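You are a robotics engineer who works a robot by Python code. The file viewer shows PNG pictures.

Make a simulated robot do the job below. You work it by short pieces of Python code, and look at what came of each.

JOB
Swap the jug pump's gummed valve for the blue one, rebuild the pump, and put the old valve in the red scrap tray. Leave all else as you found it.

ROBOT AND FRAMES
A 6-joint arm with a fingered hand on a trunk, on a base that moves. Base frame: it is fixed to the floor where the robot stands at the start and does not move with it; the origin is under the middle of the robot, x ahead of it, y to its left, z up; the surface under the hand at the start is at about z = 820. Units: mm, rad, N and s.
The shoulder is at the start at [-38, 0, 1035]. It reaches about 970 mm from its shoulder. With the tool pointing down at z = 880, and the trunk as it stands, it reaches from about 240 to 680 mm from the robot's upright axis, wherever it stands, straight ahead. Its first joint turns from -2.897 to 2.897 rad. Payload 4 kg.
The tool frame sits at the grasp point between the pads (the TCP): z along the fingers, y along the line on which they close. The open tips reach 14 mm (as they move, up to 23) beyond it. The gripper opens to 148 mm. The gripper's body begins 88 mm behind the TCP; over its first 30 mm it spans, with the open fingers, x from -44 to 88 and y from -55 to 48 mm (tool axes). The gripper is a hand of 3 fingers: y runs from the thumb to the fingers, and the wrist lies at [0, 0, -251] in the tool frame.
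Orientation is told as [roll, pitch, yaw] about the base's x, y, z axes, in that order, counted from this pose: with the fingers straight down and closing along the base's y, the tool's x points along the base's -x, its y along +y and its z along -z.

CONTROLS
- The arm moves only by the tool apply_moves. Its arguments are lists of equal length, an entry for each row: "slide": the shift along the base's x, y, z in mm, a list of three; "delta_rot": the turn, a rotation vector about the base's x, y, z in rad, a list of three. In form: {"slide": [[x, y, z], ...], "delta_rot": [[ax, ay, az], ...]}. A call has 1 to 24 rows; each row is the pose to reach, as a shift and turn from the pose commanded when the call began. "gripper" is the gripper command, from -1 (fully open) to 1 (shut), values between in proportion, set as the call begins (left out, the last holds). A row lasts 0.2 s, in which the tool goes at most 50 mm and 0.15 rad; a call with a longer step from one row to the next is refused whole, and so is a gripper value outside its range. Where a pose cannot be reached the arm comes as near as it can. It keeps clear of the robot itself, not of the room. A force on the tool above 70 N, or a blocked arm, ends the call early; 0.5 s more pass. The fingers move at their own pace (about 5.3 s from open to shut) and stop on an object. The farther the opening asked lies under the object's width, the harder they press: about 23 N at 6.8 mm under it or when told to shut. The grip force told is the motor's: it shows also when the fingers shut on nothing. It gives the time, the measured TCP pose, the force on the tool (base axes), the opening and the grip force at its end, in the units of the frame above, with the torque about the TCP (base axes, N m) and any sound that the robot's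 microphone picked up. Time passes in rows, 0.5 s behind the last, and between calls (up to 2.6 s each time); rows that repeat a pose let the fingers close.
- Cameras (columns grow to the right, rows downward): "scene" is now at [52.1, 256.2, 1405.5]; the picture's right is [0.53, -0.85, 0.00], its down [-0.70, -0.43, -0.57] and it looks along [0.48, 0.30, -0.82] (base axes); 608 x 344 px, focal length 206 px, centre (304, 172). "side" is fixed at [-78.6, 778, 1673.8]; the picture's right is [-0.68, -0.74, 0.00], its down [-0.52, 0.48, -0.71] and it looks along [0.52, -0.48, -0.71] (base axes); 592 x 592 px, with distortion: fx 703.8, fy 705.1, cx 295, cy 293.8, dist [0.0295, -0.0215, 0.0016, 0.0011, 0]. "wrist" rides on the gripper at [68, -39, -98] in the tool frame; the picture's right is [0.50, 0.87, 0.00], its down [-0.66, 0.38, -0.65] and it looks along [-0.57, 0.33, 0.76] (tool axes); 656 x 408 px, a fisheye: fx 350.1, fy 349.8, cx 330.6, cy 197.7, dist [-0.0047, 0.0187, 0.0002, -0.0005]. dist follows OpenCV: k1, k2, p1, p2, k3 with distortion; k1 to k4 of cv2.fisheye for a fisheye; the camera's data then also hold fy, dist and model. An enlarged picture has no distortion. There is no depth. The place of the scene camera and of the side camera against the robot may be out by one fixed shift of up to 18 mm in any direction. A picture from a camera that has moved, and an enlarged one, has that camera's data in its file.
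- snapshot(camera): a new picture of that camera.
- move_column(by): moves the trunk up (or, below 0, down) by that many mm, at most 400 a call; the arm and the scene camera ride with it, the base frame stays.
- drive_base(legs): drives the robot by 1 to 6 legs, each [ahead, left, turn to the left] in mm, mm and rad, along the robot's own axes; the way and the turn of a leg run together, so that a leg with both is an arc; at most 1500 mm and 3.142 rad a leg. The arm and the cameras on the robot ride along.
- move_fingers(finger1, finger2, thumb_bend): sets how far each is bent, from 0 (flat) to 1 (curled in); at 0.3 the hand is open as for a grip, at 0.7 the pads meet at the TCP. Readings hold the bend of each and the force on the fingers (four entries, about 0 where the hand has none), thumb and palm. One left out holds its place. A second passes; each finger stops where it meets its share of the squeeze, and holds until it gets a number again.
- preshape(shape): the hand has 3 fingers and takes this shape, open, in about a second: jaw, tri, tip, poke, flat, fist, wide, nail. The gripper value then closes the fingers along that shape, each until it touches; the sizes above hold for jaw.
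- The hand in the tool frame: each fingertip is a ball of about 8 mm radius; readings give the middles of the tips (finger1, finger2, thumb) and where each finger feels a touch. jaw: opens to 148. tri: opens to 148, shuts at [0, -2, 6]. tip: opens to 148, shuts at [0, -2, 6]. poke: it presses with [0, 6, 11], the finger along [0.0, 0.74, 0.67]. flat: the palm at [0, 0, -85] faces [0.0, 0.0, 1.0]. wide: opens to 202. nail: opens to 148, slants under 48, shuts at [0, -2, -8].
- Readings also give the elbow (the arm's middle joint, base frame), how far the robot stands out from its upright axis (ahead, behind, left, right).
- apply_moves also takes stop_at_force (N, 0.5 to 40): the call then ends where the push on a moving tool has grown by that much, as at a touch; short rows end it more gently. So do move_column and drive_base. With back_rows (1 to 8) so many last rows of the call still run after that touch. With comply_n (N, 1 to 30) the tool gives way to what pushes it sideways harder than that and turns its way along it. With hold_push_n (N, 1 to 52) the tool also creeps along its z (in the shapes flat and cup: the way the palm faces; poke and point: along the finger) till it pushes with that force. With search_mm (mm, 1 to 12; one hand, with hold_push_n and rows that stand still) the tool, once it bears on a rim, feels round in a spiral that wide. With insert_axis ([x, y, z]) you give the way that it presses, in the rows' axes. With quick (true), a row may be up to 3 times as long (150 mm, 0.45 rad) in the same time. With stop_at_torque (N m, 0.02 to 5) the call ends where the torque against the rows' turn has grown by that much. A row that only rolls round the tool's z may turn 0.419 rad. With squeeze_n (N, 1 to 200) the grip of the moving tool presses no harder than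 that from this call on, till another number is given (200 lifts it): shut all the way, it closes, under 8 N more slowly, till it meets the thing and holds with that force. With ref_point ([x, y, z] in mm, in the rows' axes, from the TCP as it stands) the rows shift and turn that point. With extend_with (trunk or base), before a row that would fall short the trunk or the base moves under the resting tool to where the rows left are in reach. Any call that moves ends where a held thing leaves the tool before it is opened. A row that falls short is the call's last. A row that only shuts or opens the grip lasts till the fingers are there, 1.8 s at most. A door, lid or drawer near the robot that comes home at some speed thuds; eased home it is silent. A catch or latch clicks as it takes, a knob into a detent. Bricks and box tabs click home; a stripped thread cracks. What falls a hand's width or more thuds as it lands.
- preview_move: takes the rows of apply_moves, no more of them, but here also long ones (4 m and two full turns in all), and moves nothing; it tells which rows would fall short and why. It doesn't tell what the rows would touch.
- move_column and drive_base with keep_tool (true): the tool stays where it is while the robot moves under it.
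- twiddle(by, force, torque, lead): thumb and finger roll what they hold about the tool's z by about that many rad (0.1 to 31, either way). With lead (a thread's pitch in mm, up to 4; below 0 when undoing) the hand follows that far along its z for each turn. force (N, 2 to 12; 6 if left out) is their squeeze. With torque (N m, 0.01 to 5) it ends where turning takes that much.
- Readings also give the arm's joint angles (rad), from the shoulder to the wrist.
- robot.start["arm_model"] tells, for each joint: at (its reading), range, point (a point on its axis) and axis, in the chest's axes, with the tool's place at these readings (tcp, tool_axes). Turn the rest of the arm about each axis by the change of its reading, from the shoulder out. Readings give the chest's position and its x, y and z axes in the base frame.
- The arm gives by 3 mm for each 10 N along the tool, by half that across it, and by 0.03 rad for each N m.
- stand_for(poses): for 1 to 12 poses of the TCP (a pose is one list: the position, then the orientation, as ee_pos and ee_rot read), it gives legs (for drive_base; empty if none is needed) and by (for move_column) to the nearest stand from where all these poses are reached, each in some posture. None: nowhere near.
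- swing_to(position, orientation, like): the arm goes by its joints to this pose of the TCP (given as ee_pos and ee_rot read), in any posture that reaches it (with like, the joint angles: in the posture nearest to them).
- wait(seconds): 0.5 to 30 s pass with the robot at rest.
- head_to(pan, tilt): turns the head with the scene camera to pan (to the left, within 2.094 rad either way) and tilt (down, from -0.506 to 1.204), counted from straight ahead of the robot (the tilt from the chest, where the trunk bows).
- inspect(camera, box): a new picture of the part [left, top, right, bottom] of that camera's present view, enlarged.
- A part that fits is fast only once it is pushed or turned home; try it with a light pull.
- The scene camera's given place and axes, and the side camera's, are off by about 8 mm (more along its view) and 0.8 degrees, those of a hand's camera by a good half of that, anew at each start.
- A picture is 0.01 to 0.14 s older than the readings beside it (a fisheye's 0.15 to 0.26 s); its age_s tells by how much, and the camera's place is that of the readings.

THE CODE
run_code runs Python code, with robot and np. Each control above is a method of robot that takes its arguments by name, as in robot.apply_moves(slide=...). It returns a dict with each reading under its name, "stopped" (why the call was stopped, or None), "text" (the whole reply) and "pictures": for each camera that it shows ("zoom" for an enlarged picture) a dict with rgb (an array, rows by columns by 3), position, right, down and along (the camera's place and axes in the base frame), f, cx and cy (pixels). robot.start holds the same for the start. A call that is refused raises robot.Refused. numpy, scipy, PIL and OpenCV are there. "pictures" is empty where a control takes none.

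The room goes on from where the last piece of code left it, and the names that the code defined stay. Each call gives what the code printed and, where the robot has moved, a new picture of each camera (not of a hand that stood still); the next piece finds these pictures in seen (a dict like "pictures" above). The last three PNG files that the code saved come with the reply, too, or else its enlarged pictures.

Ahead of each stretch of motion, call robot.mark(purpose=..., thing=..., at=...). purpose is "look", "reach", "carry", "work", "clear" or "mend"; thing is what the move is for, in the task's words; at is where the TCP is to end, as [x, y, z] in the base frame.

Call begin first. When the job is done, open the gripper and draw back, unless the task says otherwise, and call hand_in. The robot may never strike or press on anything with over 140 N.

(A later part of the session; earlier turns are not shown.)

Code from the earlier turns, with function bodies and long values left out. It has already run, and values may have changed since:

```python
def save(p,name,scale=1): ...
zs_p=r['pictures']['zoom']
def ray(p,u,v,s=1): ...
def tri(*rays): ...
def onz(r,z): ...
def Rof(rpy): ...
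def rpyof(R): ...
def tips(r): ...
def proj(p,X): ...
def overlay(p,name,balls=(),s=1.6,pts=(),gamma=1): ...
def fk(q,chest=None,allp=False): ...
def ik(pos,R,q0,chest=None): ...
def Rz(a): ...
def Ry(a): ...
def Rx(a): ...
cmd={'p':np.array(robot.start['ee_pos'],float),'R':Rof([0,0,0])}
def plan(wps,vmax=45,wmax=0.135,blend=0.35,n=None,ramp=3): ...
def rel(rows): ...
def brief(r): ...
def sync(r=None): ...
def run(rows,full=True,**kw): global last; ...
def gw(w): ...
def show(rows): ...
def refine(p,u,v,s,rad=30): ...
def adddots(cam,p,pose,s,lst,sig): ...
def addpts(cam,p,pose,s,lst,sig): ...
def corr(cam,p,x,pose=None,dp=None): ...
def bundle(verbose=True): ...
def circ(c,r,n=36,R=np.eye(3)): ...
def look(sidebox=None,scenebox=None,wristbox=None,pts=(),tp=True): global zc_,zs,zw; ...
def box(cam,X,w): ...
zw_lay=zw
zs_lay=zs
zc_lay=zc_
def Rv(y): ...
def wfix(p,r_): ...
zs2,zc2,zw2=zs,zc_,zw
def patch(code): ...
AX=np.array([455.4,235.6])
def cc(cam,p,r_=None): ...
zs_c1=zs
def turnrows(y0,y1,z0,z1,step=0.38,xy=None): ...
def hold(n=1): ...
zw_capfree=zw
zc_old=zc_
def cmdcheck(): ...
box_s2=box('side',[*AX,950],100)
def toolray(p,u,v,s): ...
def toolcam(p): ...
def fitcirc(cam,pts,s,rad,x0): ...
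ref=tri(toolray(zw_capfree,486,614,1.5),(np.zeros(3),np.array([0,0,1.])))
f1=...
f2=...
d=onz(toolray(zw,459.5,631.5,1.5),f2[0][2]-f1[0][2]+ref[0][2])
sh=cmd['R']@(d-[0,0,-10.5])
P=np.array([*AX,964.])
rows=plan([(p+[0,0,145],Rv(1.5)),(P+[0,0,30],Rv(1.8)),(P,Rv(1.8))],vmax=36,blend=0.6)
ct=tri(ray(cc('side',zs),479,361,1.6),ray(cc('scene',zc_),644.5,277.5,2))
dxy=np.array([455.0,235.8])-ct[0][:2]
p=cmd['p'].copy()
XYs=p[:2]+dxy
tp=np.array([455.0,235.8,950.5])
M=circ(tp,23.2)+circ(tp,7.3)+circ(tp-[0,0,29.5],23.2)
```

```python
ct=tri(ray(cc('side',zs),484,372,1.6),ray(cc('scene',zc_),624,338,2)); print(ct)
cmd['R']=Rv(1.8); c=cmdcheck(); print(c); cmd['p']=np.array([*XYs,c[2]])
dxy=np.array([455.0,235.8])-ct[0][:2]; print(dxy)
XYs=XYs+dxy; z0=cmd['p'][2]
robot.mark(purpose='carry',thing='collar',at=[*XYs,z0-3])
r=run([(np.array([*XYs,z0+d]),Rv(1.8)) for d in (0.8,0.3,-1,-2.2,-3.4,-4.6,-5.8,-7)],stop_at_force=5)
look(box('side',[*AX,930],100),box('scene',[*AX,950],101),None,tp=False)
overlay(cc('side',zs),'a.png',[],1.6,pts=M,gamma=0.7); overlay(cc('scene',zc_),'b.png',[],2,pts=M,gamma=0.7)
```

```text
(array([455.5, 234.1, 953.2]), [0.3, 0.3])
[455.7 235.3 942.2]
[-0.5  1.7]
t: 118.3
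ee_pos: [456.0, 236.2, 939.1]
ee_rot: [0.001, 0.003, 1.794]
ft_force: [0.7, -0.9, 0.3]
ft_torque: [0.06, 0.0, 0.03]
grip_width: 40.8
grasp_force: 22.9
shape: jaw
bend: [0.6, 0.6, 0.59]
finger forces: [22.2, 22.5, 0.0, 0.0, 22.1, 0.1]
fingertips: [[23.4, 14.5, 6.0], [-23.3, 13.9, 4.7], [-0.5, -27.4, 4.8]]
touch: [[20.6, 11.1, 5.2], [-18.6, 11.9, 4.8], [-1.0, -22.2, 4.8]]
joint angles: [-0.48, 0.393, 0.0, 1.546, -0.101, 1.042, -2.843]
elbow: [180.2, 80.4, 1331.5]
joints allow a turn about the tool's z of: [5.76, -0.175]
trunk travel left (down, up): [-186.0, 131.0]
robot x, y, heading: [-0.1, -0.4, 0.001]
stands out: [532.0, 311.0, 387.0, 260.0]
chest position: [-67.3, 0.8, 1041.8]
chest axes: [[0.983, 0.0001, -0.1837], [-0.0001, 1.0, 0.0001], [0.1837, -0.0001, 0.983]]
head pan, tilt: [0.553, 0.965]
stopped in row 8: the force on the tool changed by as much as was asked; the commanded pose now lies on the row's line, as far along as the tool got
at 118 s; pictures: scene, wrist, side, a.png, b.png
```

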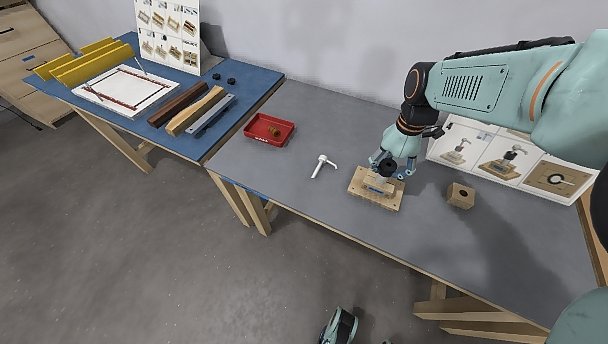

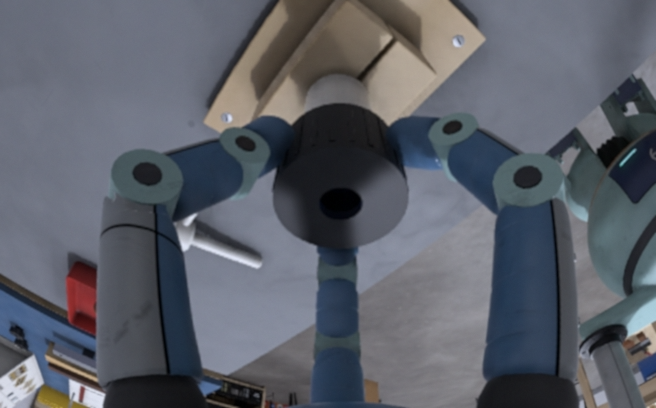

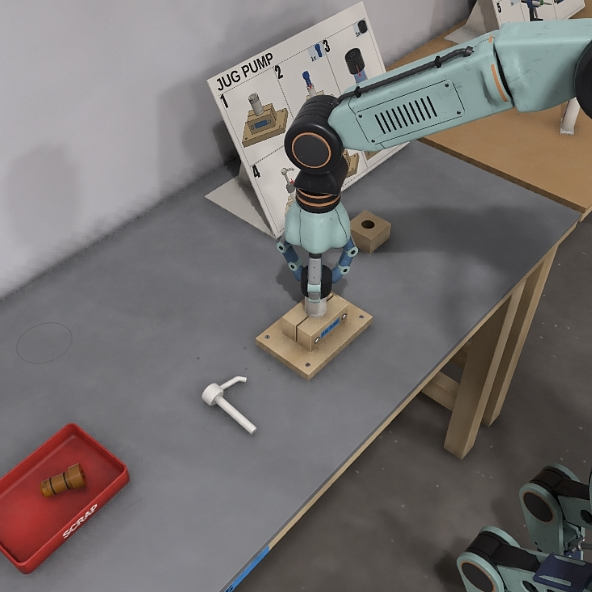

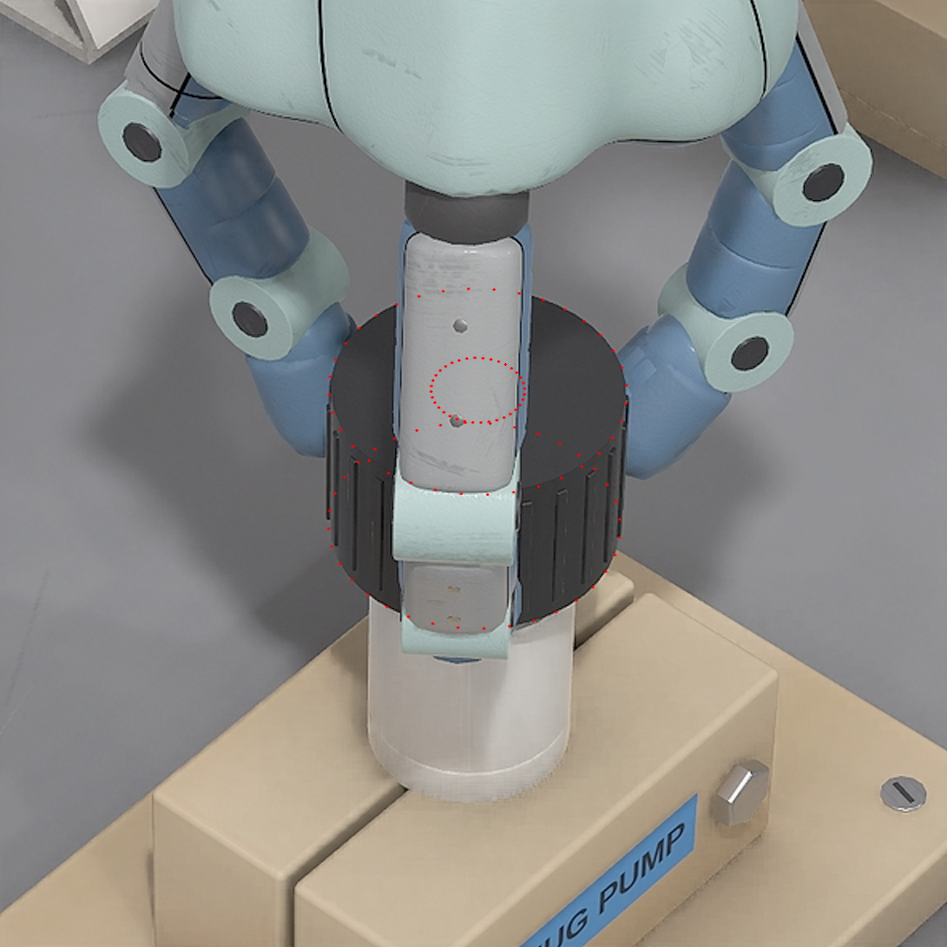

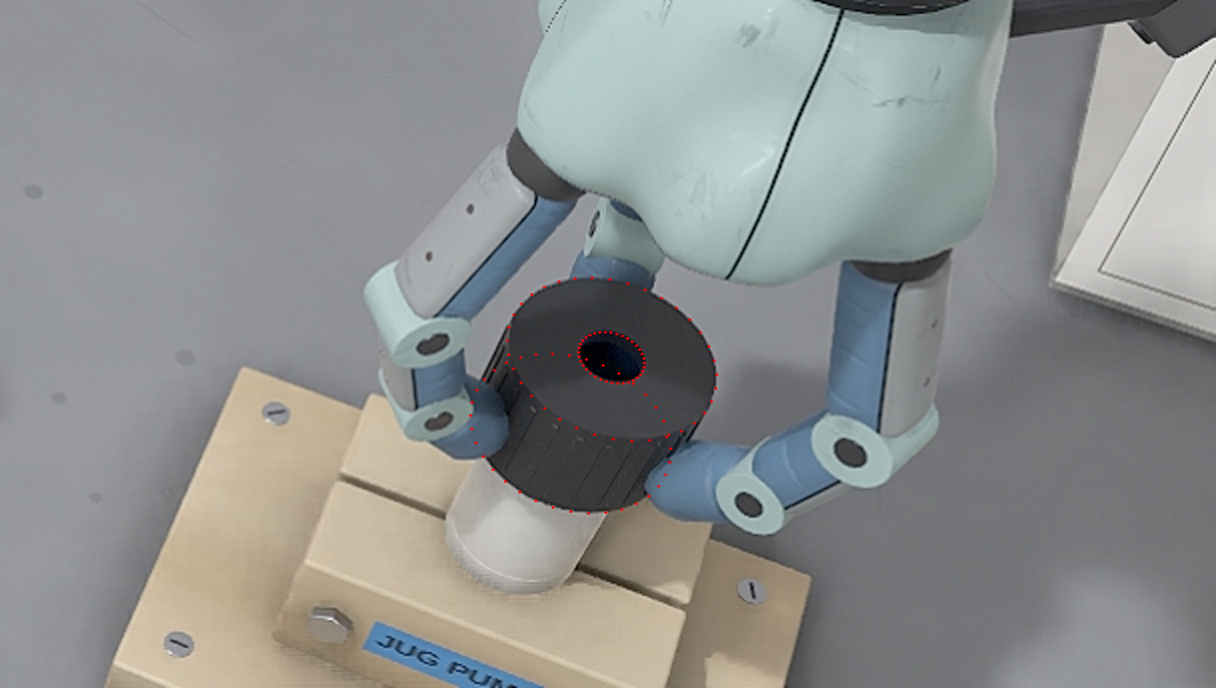

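```python
cmd['R']=Rv(1.8); c=cmdcheck(); print(c); cmd['p']=np.array([*XYs,c[2]]); z0=c[2]
XA=np.array([455.6,235.9])
robot.mark(purpose='work',thing='collar',at=[*XA,z0-2.6])
rows=[(np.array([*XYs,z0-1.5]),Rv(1.75)),(np.array([*XA,z0-1.7]),Rv(1.62))]+turnrows(1.62,-3.7,z0-1.7,z0-1.6-2.63,xy=XA)
r=run(rows,stop_at_torque=0.5)
look(box('side',[*AX,930],100),None,None,tp=False)
tp=np.array([455.0,235.8,950.5-2.63]); M=circ(tp,23.2)+circ(tp,7.3)+circ(tp-[0,0,29.5],23.2)
overlay(cc('side',zs),'a.png',[],1.6,pts=M,gamma=0.7)
```

```text
[455.  236.6 938.2]
t: 122.1
ee_pos: [454.5, 235.7, 936.9]
ee_rot: [-0.003, -0.002, 2.578]
ft_force: [-1.9, 0.5, 5.5]
ft_torque: [0.02, 0.0, 0.07]
grip_width: 41.6
grasp_force: 23.0
shape: jaw
bend: [0.6, 0.6, 0.59]
finger forces: [21.8, 22.8, 0.0, 0.0, 21.1, 0.0]
fingertips: [[22.6, 14.5, 4.6], [-24.1, 14.2, 5.3], [-0.5, -27.4, 4.8]]
touch: [[20.0, 10.9, 5.0], [-19.1, 12.4, 4.7], [-1.5, -22.5, 5.2]]
joint angles: [-0.476, 0.394, 0.0, 1.553, -0.094, 1.03, 2.649]
elbow: [180.6, 82.2, 1331.0]
joints allow a turn about the tool's z of: [0.349, -5.585]
trunk travel left (down, up): [-186.0, 131.0]
robot x, y, heading: [-0.1, -0.4, 0.001]
stands out: [564.0, 311.0, 387.0, 260.0]
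chest position: [-67.5, 0.7, 1041.8]
chest axes: [[0.983, 0.0, -0.1834], [0.0, 1.0, 0.0002], [0.1834, -0.0002, 0.983]]
head pan, tilt: [0.553, 0.965]
at 122 s; pictures: scene, wrist, side, a.png
```

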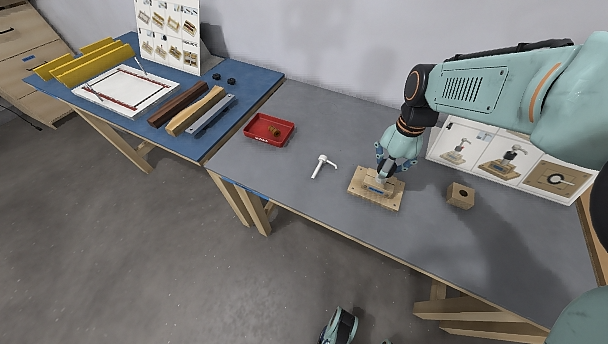

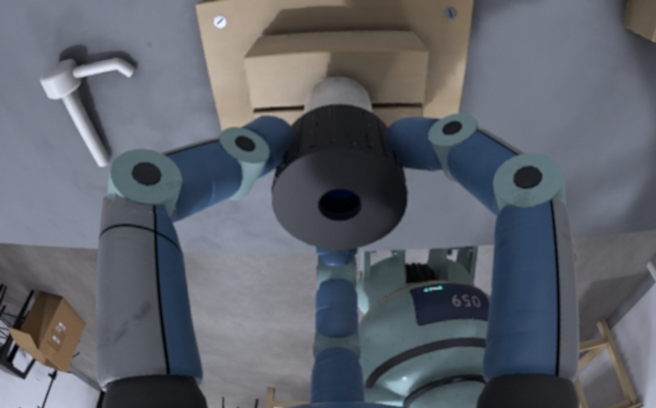

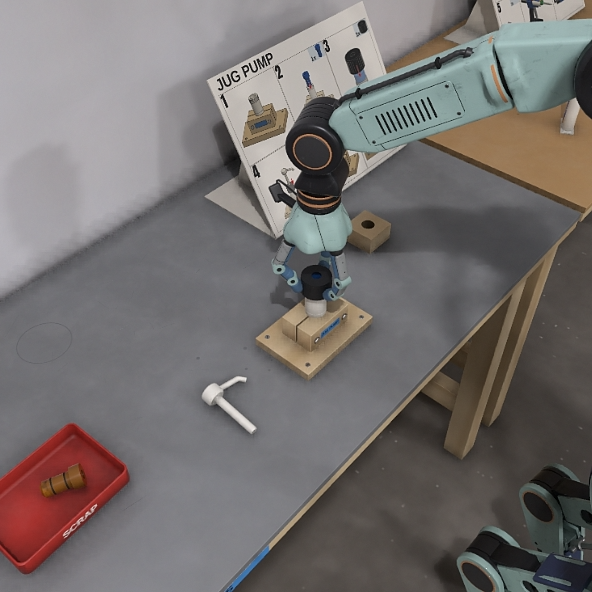

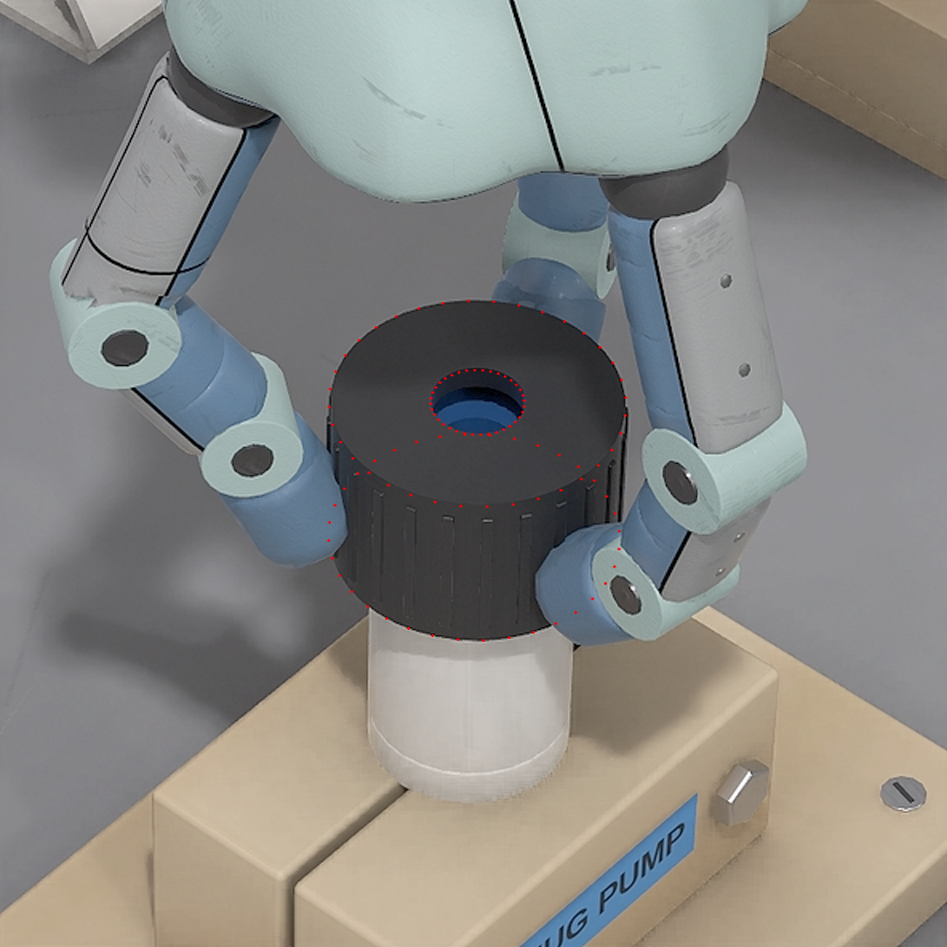

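```python
z=936.1
for k in range(2):
    robot.mark(purpose='work',thing='collar',at=[*XA,z-2.63])
    r=run([(np.array([*XA,z]),cmd['R'])]*2,False,gripper=gw(58))
    r=run(turnrows(-3.7,1.8,z,z,xy=XA),False)
    r=run(hold(),False,gripper=1)
    r=run(turnrows(1.8,-3.7,z,z-2.8,xy=XA),k==1,stop_at_torque=0.35)
    z-=2.63
    if r['stopped']: break
look(box('side',[*AX,930],100),None,None,tp=False)
tp=np.array([455.0,235.8,950.5-2.63*3]); M=circ(tp,23.2)+circ(tp,7.3)+circ(tp-[0,0,29.5],23.2)
overlay(cc('side',zs),'a.png',[],1.6,pts=M,gamma=0.7)
print(tri(ray(cc('side',zs2),476,564,1.6),(np.array([455.0,235.8,0]),np.array([0,0,1.]))),tri(ray(cc('side',zs_c1),477,429,1.6),(np.array([455.0,235.8,0]),np.array([0,0,1.]))))
```

```text
stopped None; t 122.9; ee_pos [456.8, 237.6, 936.8]; ee_rot [-0.001, -0.001, 2.585]; ft_force [0.3, -0.8, -0.6]; ft_torque [0.0, -0.02, 0.0]; grip_width 54.9; grasp_force 0.1; finger forces [0.0, 0.1, 0.0, 0.0, 0.0, 0.0]; fingertips [[29.9, 17.1, 4.7], [-29.7, 17.6, 5.4], [-0.2, -35.4, 5.3]]; joint angles [-0.476, 0.396, 0.0, 1.548, -0.096, 1.033, 2.648]; 
stopped None; t 126.7; ee_pos [454.1, 237.2, 935.4]; ee_rot [0.002, -0.002, 1.798]; ft_force [0.2, 0.0, 0.3]; ft_torque [0.0, -0.01, 0.02]; grip_width 59.6; grasp_force 0.1; finger forces [0.0, 0.0, 0.0, 0.0, 0.0, 0.0]; fingertips [[31.8, 18.8, 5.0], [-32.0, 18.8, 5.3], [-0.2, -36.4, 5.0]]; joint angles [-0.476, 0.398, 0.0, 1.55, -0.096, 1.033, -2.85]; 
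stopped None; t 128.2; ee_pos [456.0, 235.9, 934.1]; ee_rot [0.003, 0.0, 1.802]; ft_force [-0.2, -0.5, 0.3]; ft_torque [-0.01, -0.01, 0.01]; grip_width 40.0; grasp_force 19.7; finger forces [16.4, 15.6, 0.0, 0.1, 16.0, 0.1]; fingertips [[23.8, 13.3, 5.8], [-24.1, 13.7, 5.0], [0.3, -25.8, 5.2]]; joint angles [-0.476, 0.4, 0.0, 1.55, -0.098, 1.033, -2.852]; 
stopped None; t 132.2; ee_pos [454.1, 236.5, 931.0]; ee_rot [0.003, 0.0, 2.582]; ft_force [-0.6, -0.1, 0.5]; ft_torque [0.06, -0.03, 0.01]; grip_width 40.1; grasp_force 22.9; finger forces [21.4, 21.1, 0.1, 0.0, 20.1, 0.0]; fingertips [[24.1, 13.9, 4.4], [-23.7, 12.8, 5.0], [0.3, -25.8, 5.2]]; joint angles [-0.476, 0.4, 0.0, 1.557, -0.098, 1.025, 2.651]; 
stopped None; t 134.0; ee_pos [454.4, 237.4, 933.5]; ee_rot [0.003, 0.0, 2.582]; ft_force [1.2, -0.1, 0.5]; ft_torque [-0.04, 0.01, 0.01]; grip_width 58.7; grasp_force 0.0; finger forces [0.0, 0.0, 0.0, 0.0, 0.0, 0.1]; fingertips [[31.5, 18.8, 6.0], [-31.9, 19.3, 6.4], [0.3, -36.9, 6.2]]; joint angles [-0.478, 0.4, 0.0, 1.553, -0.098, 1.028, 2.651]; 
stopped None; t 137.6; ee_pos [455.7, 235.5, 933.4]; ee_rot [-0.003, -0.002, 1.802]; ft_force [0.4, -0.3, -0.6]; ft_torque [0.03, 0.04, -0.05]; grip_width 58.7; grasp_force 0.0; finger forces [0.0, 0.0, 0.1, 0.1, 0.0, 0.1]; fingertips [[31.5, 18.8, 6.0], [-31.9, 19.3, 6.4], [0.3, -36.9, 6.2]]; joint angles [-0.476, 0.394, 0.0, 1.559, -0.098, 1.023, -2.854]; 
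stopped None; t 139.0; ee_pos [455.7, 235.3, 932.9]; ee_rot [-0.004, -0.001, 1.797]; ft_force [-0.8, -1.0, -0.4]; ft_torque [0.0, -0.02, -0.06]; grip_width 41.1; grasp_force 23.1; finger forces [19.6, 18.5, 0.0, 0.1, 18.4, 0.1]; fingertips [[24.2, 13.6, 5.9], [-24.3, 12.5, 5.0], [-0.5, -27.5, 5.2]]; joint angles [-0.476, 0.394, 0.0, 1.559, -0.098, 1.021, -2.85]; 
t: 142.6
ee_pos: [454.2, 238.0, 930.2]
ee_rot: [0.001, 0.003, 2.586]
ft_force: [0.3, -1.4, -0.9]
ft_torque: [-0.01, 0.01, 0.03]
grip_width: 41.5
grasp_force: 23.4
shape: jaw
bend: [0.6, 0.6, 0.59]
finger forces: [22.9, 20.3, 0.1, 0.0, 19.0, 0.0]
fingertips: [[24.2, 13.6, 5.9], [-23.8, 14.2, 4.7], [-0.5, -27.5, 5.2]]
touch: [[19.5, 10.8, 6.0], [-19.2, 12.0, 5.6], [-0.4, -22.4, 5.0]]
joint angles: [-0.476, 0.4, 0.0, 1.56, -0.101, 1.018, 2.651]
elbow: [180.9, 85.8, 1330.9]
joints allow a turn about the tool's z of: [0.349, -5.585]
trunk travel left (down, up): [-186.0, 131.0]
robot x, y, heading: [-0.1, -0.4, 0.001]
stands out: [564.0, 311.0, 387.0, 260.0]
chest position: [-67.2, 0.8, 1041.8]
chest axes: [[0.983, 0.0001, -0.1838], [-0.0001, 1.0, 0.0001], [0.1838, -0.0001, 0.983]]
head pan, tilt: [0.553, 0.965]
(array([455. , 235.8, 941.7]), [0.0, 0.0]) (array([455. , 235.8, 942. ]), [0.0, 0.0])
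at 143 s; pictures: scene, wrist, side, a.png
```

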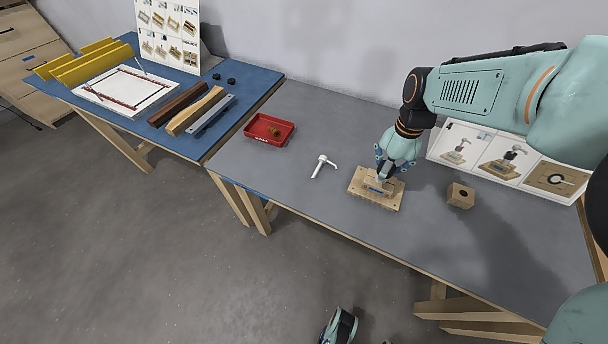

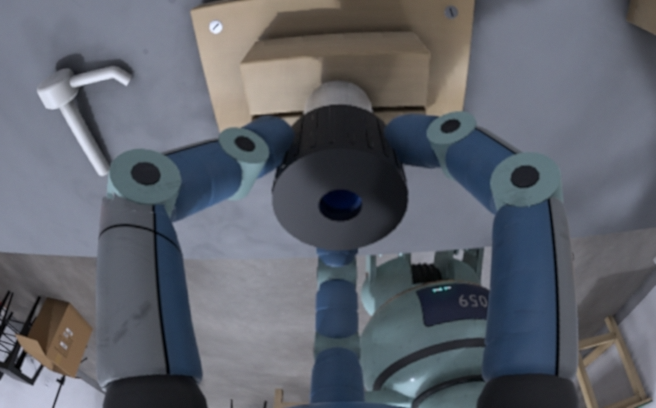

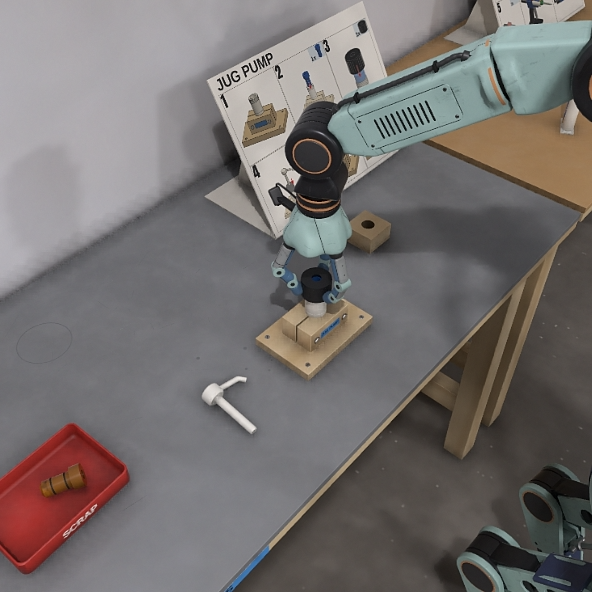

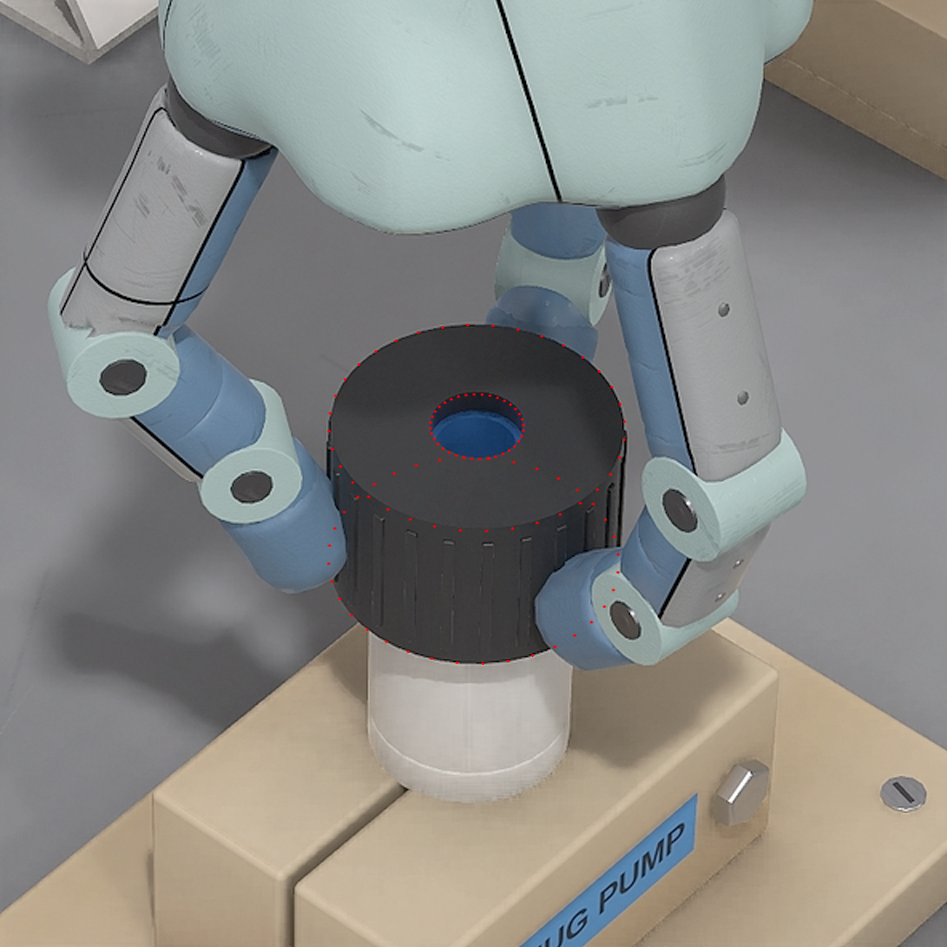

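```python
print(z)
robot.mark(purpose='work',thing='collar',at=[*XA,z-1.1])
r=run([(np.array([*XA,z]),cmd['R'])]*2,False,gripper=gw(58))
r=run(turnrows(-3.7,1.8,z,z,xy=XA),False)
r=run(hold(),False,gripper=1)
A=[0.14,0.42,0.75,1.05,1.3,1.48]+list(1.48+0.085*np.arange(1,19))
r=run([(np.array([*XA,z-3*a/6.283]),Rv(1.8-a)) for a in A],stop_at_torque=0.5)
look(box('side',[*AX,930],100),None,[200,40,480,300],tp=False)
tp=np.array([455.0,235.8,941.7]); M=circ(tp,23.2)+circ(tp,7.3)+circ(tp-[0,0,29.5],23.2)
overlay(cc('side',zs),'a.png',[],1.6,pts=M,gamma=0.7)
```

```text
930.84
stopped None; t 143.7; ee_pos [454.2, 237.9, 930.1]; ee_rot [0.001, 0.003, 2.586]; ft_force [-0.1, 0.2, -0.9]; ft_torque [0.01, -0.03, -0.02]; grip_width 58.5; grasp_force 0.0; finger forces [0.0, 0.0, 0.1, 0.0, 0.1, 0.0]; fingertips [[31.4, 19.0, 6.5], [-32.0, 19.2, 6.1], [-0.5, -37.3, 7.0]]; joint angles [-0.476, 0.4, 0.0, 1.56, -0.101, 1.018, 2.651]; 
stopped None; t 147.3; ee_pos [455.4, 235.5, 931.5]; ee_rot [0.001, 0.0, 1.805]; ft_force [0.4, 0.9, -0.4]; ft_torque [-0.02, 0.0, -0.01]; grip_width 58.5; grasp_force 0.0; finger forces [0.0, 0.0, 0.1, 0.0, 0.0, 0.0]; fingertips [[31.4, 19.0, 6.5], [-33.7, 19.3, 6.4], [-0.5, -37.3, 7.0]]; joint angles [-0.475, 0.401, 0.0, 1.555, -0.099, 1.025, -2.855]; 
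stopped None; t 148.8; ee_pos [455.9, 234.7, 931.5]; ee_rot [0.0, 0.0, 1.802]; ft_force [2.1, -2.5, -0.4]; ft_torque [-0.08, -0.05, 0.02]; grip_width 39.8; grasp_force 15.5; finger forces [17.6, 15.0, 0.0, 0.0, 17.0, 0.0]; fingertips [[24.4, 14.2, 6.0], [-24.5, 14.9, 4.6], [-0.2, -26.3, 4.8]]; joint angles [-0.476, 0.401, 0.0, 1.555, -0.099, 1.023, -2.852]; 
t: 154.4
ee_pos: [454.7, 234.4, 930.0]
ee_rot: [-0.006, -0.002, -1.14]
ft_force: [-0.5, -1.6, -0.4]
ft_torque: [0.02, 0.06, 0.42]
grip_width: 40.9
grasp_force: 22.4
shape: jaw
bend: [0.59, 0.6, 0.59]
finger forces: [23.6, 20.6, 0.1, 0.1, 22.3, 0.0]
fingertips: [[26.3, 12.3, 4.5], [-22.1, 15.4, 5.0], [0.0, -27.3, 5.0]]
touch: [[20.4, 10.0, 5.6], [-19.0, 12.0, 4.9], [0.9, -22.1, 5.1]]
joint angles: [-0.475, 0.401, 0.0, 1.56, -0.099, 1.023, 0.089]
elbow: [180.9, 85.8, 1330.9]
joints allow a turn about the tool's z of: [2.793, -2.967]
trunk travel left (down, up): [-186.0, 131.0]
robot x, y, heading: [-0.1, -0.3, 0.001]
stands out: [516.0, 311.0, 388.0, 260.0]
chest position: [-67.2, 1.0, 1041.8]
chest axes: [[0.983, 0.0002, -0.1837], [-0.0002, 1.0, 0.0], [0.1837, 0.0, 0.983]]
head pan, tilt: [0.553, 0.965]
stopped in row 24: the torque grew by the amount asked; the commanded pose is now the measured one
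at 154 s; pictures: scene, wrist, side, c.png, a.png
```

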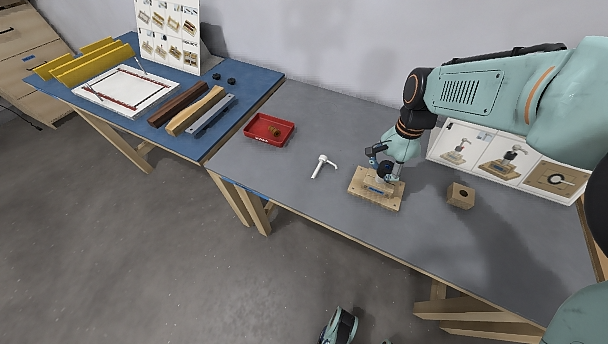

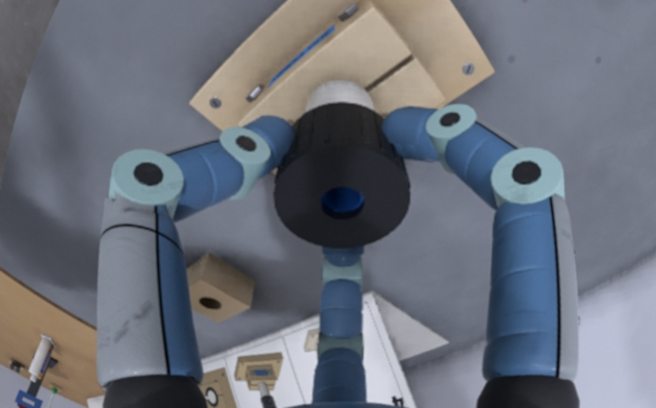

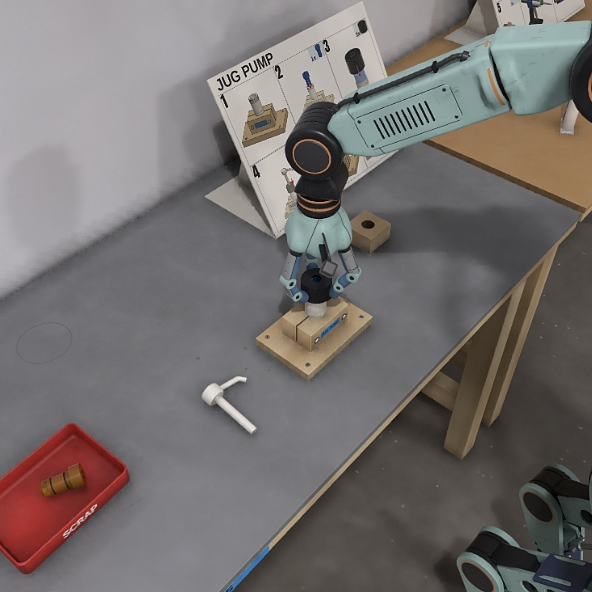

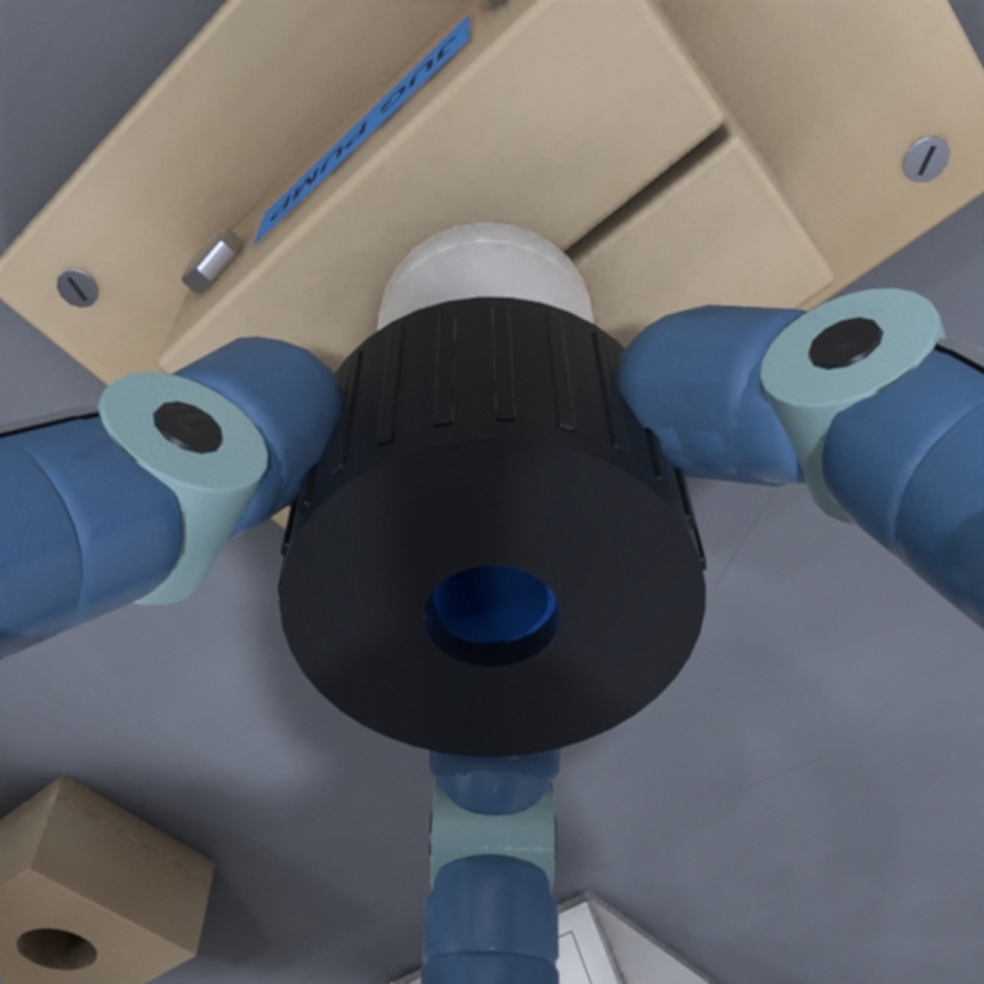

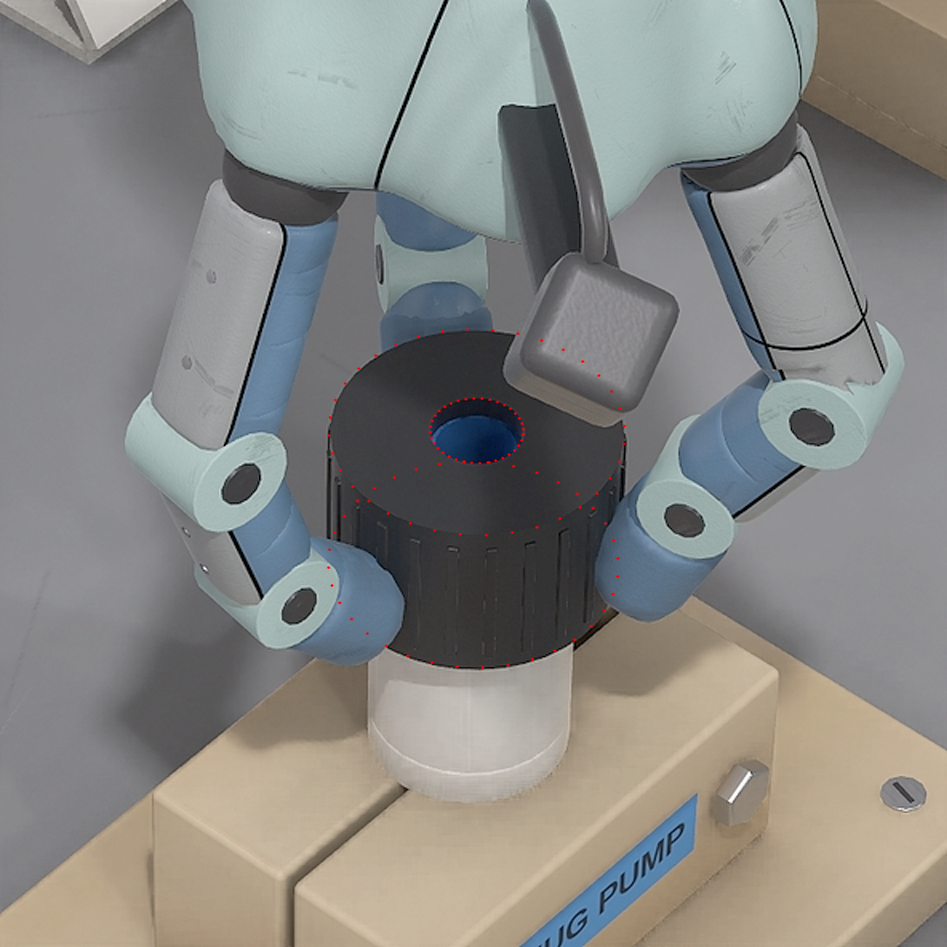

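```python
def edge(p,xs,y0,y1):
    g=np.asarray(p['rgb']).astype(float).mean(2); out=[]
    for x in xs:
        c=g[y0:y1,x]; d=np.diff(c); i=int(np.argmax(abs(d))); lo,hi=c[max(i-3,0)],c[min(i+4,len(c)-1)]; m=(lo+hi)/2
        for j in range(max(i-2,0),i+3):
            if (c[j]-m)*(c[j+1]-m)<=0: out.append(y0+j+(m-c[j])/(c[j+1]-c[j])); break
    return np.mean(out)
xs=range(235,290)
print('start',edge(zs_p,xs,412,440))
for k in range(2):
    zn=robot.inspect(camera='side',box=[272,232,371,331])['pictures']['zoom']; print('now',edge(zn,xs,412,440))
xs=range(268,322); print('c1',edge(zs_c1,xs,402,430),'now',edge(zs,xs,402,430))
print('px per mm',proj(cc('side',zn),[[440,252,912]])[0]-proj(cc('side',zn),[[440,252,913]])[0])
```

```text
start 426.6554968311368
now 427.2157684465374
now 427.21343361396316
c1 415.75461132925994 now 417.0947072774738
px per mm [-0.06989456  2.77604063]
at 154 s; pictures: 203_zoom.png, 204_zoom.png
```

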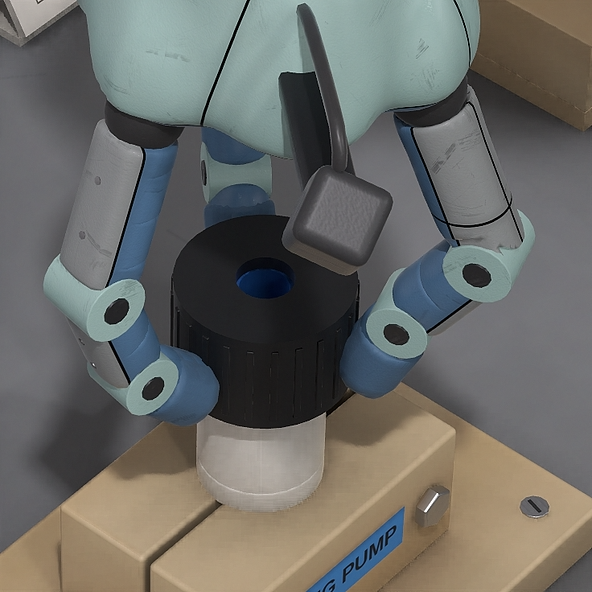

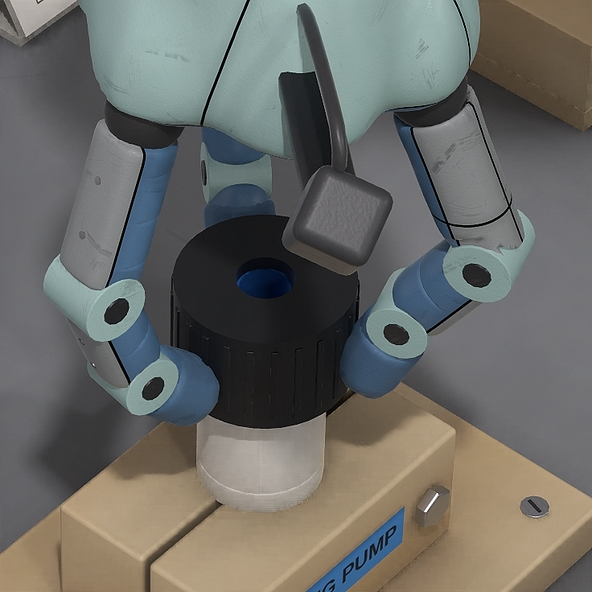

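```python
look(box('side',[430,420,828],99),box('scene',[430,420,828],101),None,tp=False); zs_pl,zc_pl=zs,zc_
```

```text
at 154 s; pictures: a.png, b.png
```

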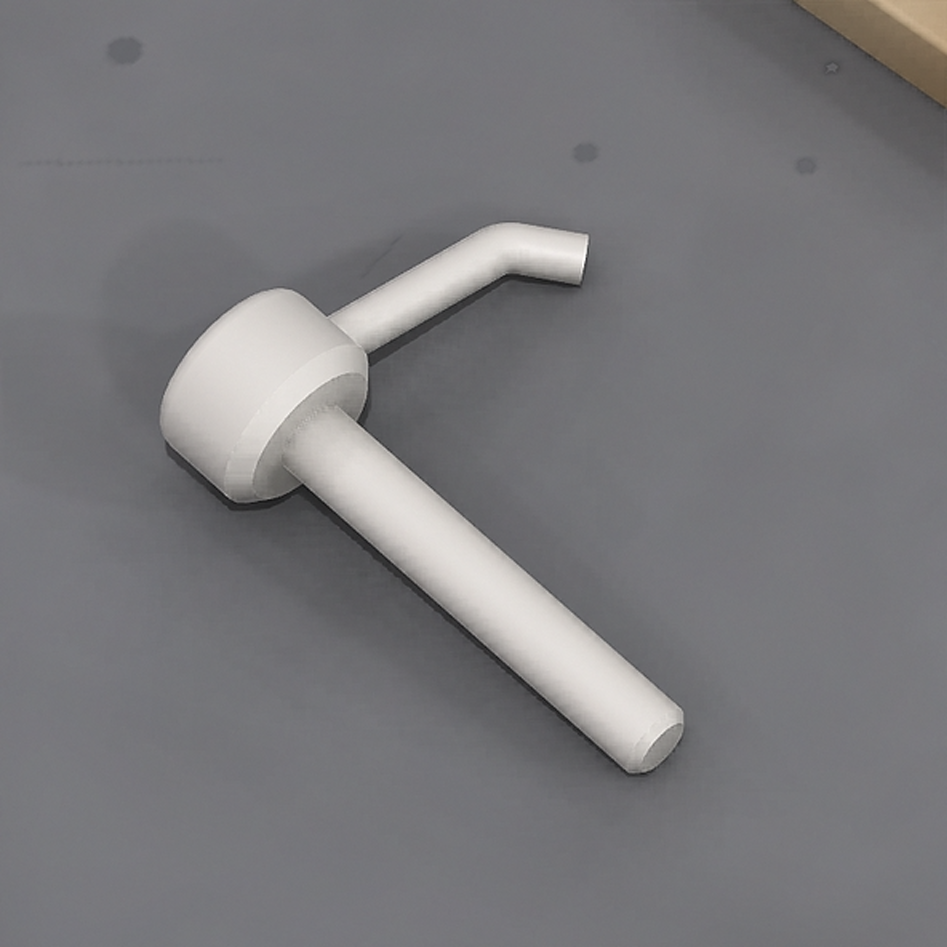

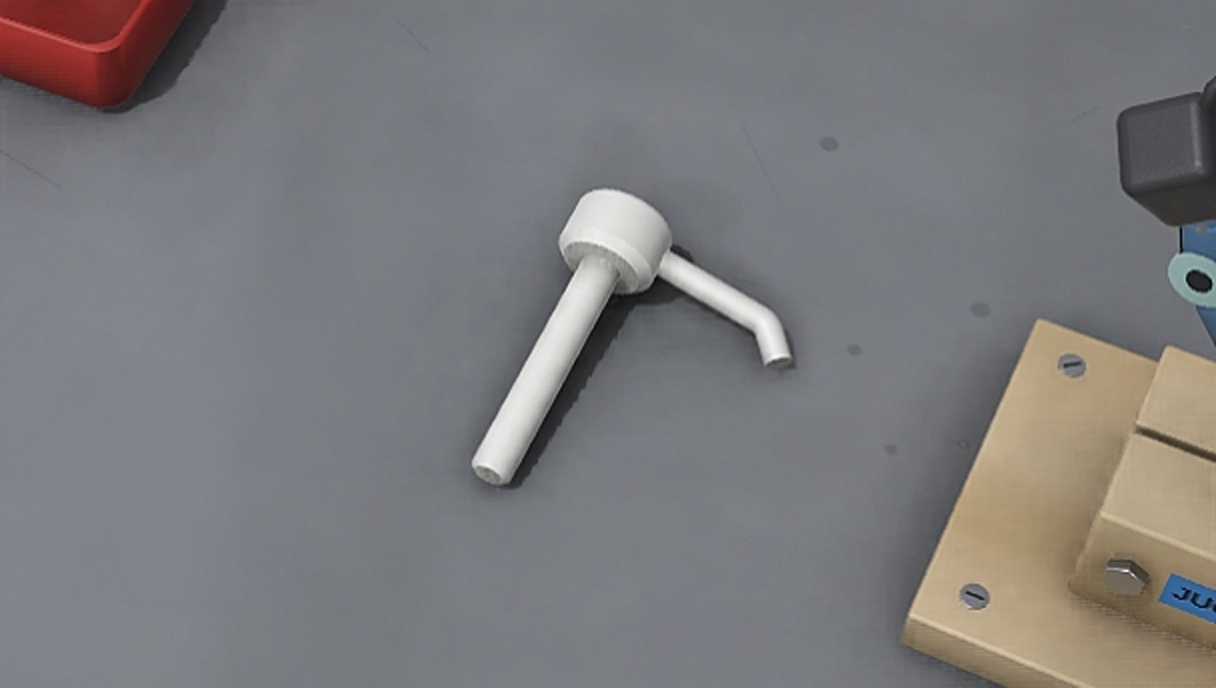

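```python
Cs,Cc=cc('side',zs_pl),cc('scene',zc_pl)
pt=tri(ray(Cs,661,746,1.6),ray(Cc,489,475,2)); pu=tri(ray(Cs,309,436,1.6),ray(Cc,603,268,2)); pn=tri(ray(Cs,585,259,1.6),ray(Cc,779,363,2)); print(pt,pu,pn)
ez=pu[0]-pt[0]; Ls=np.linalg.norm(ez); ez/=Ls; v=pn[0]-pu[0]; ex=v-ez*(v@ez); print('stem',Ls,'nozzle',np.linalg.norm(ex),v@ez); NZ=np.array([np.linalg.norm(ex),0,v@ez]); ex/=np.linalg.norm(ex)
Rp=np.array([ex,np.cross(ez,ex),ez]).T; print(Rp, np.degrees(np.arctan2(ez[1],ez[0])))
print('held tip',tri(ray(cc('side',zs_lay),695,684,1.6),ray(cc('scene',zc_lay),551,501,2)))
def model(o,R):
    L=circ([0,0,0],12)+circ([0,0,0],6,18)+circ([0,0,2],15)+circ([0,0,15],15)+circ([0,0,18],12)+circ([0,0,-Ls+1.5],6,18)+circ([0,0,-Ls],4.5,12)+circ([0,0,-25],6,18)+circ([0,0,-50],6,18)+[NZ]
    return list(np.array(o)+np.array(L)@R.T)
M=model(pu[0],Rp)
overlay(Cs,'a.png',[],1.6,pts=M); overlay(Cc,'b.png',[],2,pts=M)
Rpt=np.array([[1,0,0],[0,0,1],[0,-1,0]],float).T; print(np.linalg.det(Rpt))
overlay(toolcam(zw_lay),'c.png',[],1.5,pts=model([-0.5,-1.3,5.5],Rpt))
```

```text
(array([377.3, 428.9, 823.7]), [0.2, 0.2]) (array([452.5, 435.5, 831.2]), [0.3, 0.3]) (array([456. , 378.5, 821.7]), [0.2, 0.2])
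stem 75.86072765271895 nozzle 57.84117015447002 -2.4287929433457998
[[ 0.10213553  0.08313823  0.99129025]
 [-0.98180398  0.16879476  0.08700154]
 [-0.16009144 -0.98213867  0.09886538]] 5.015766705884191
held tip (array([378.1, 428.5, 823.7]), [0.5, 0.5])
1.0
at 154 s; pictures: a.png, b.png, c.png
```

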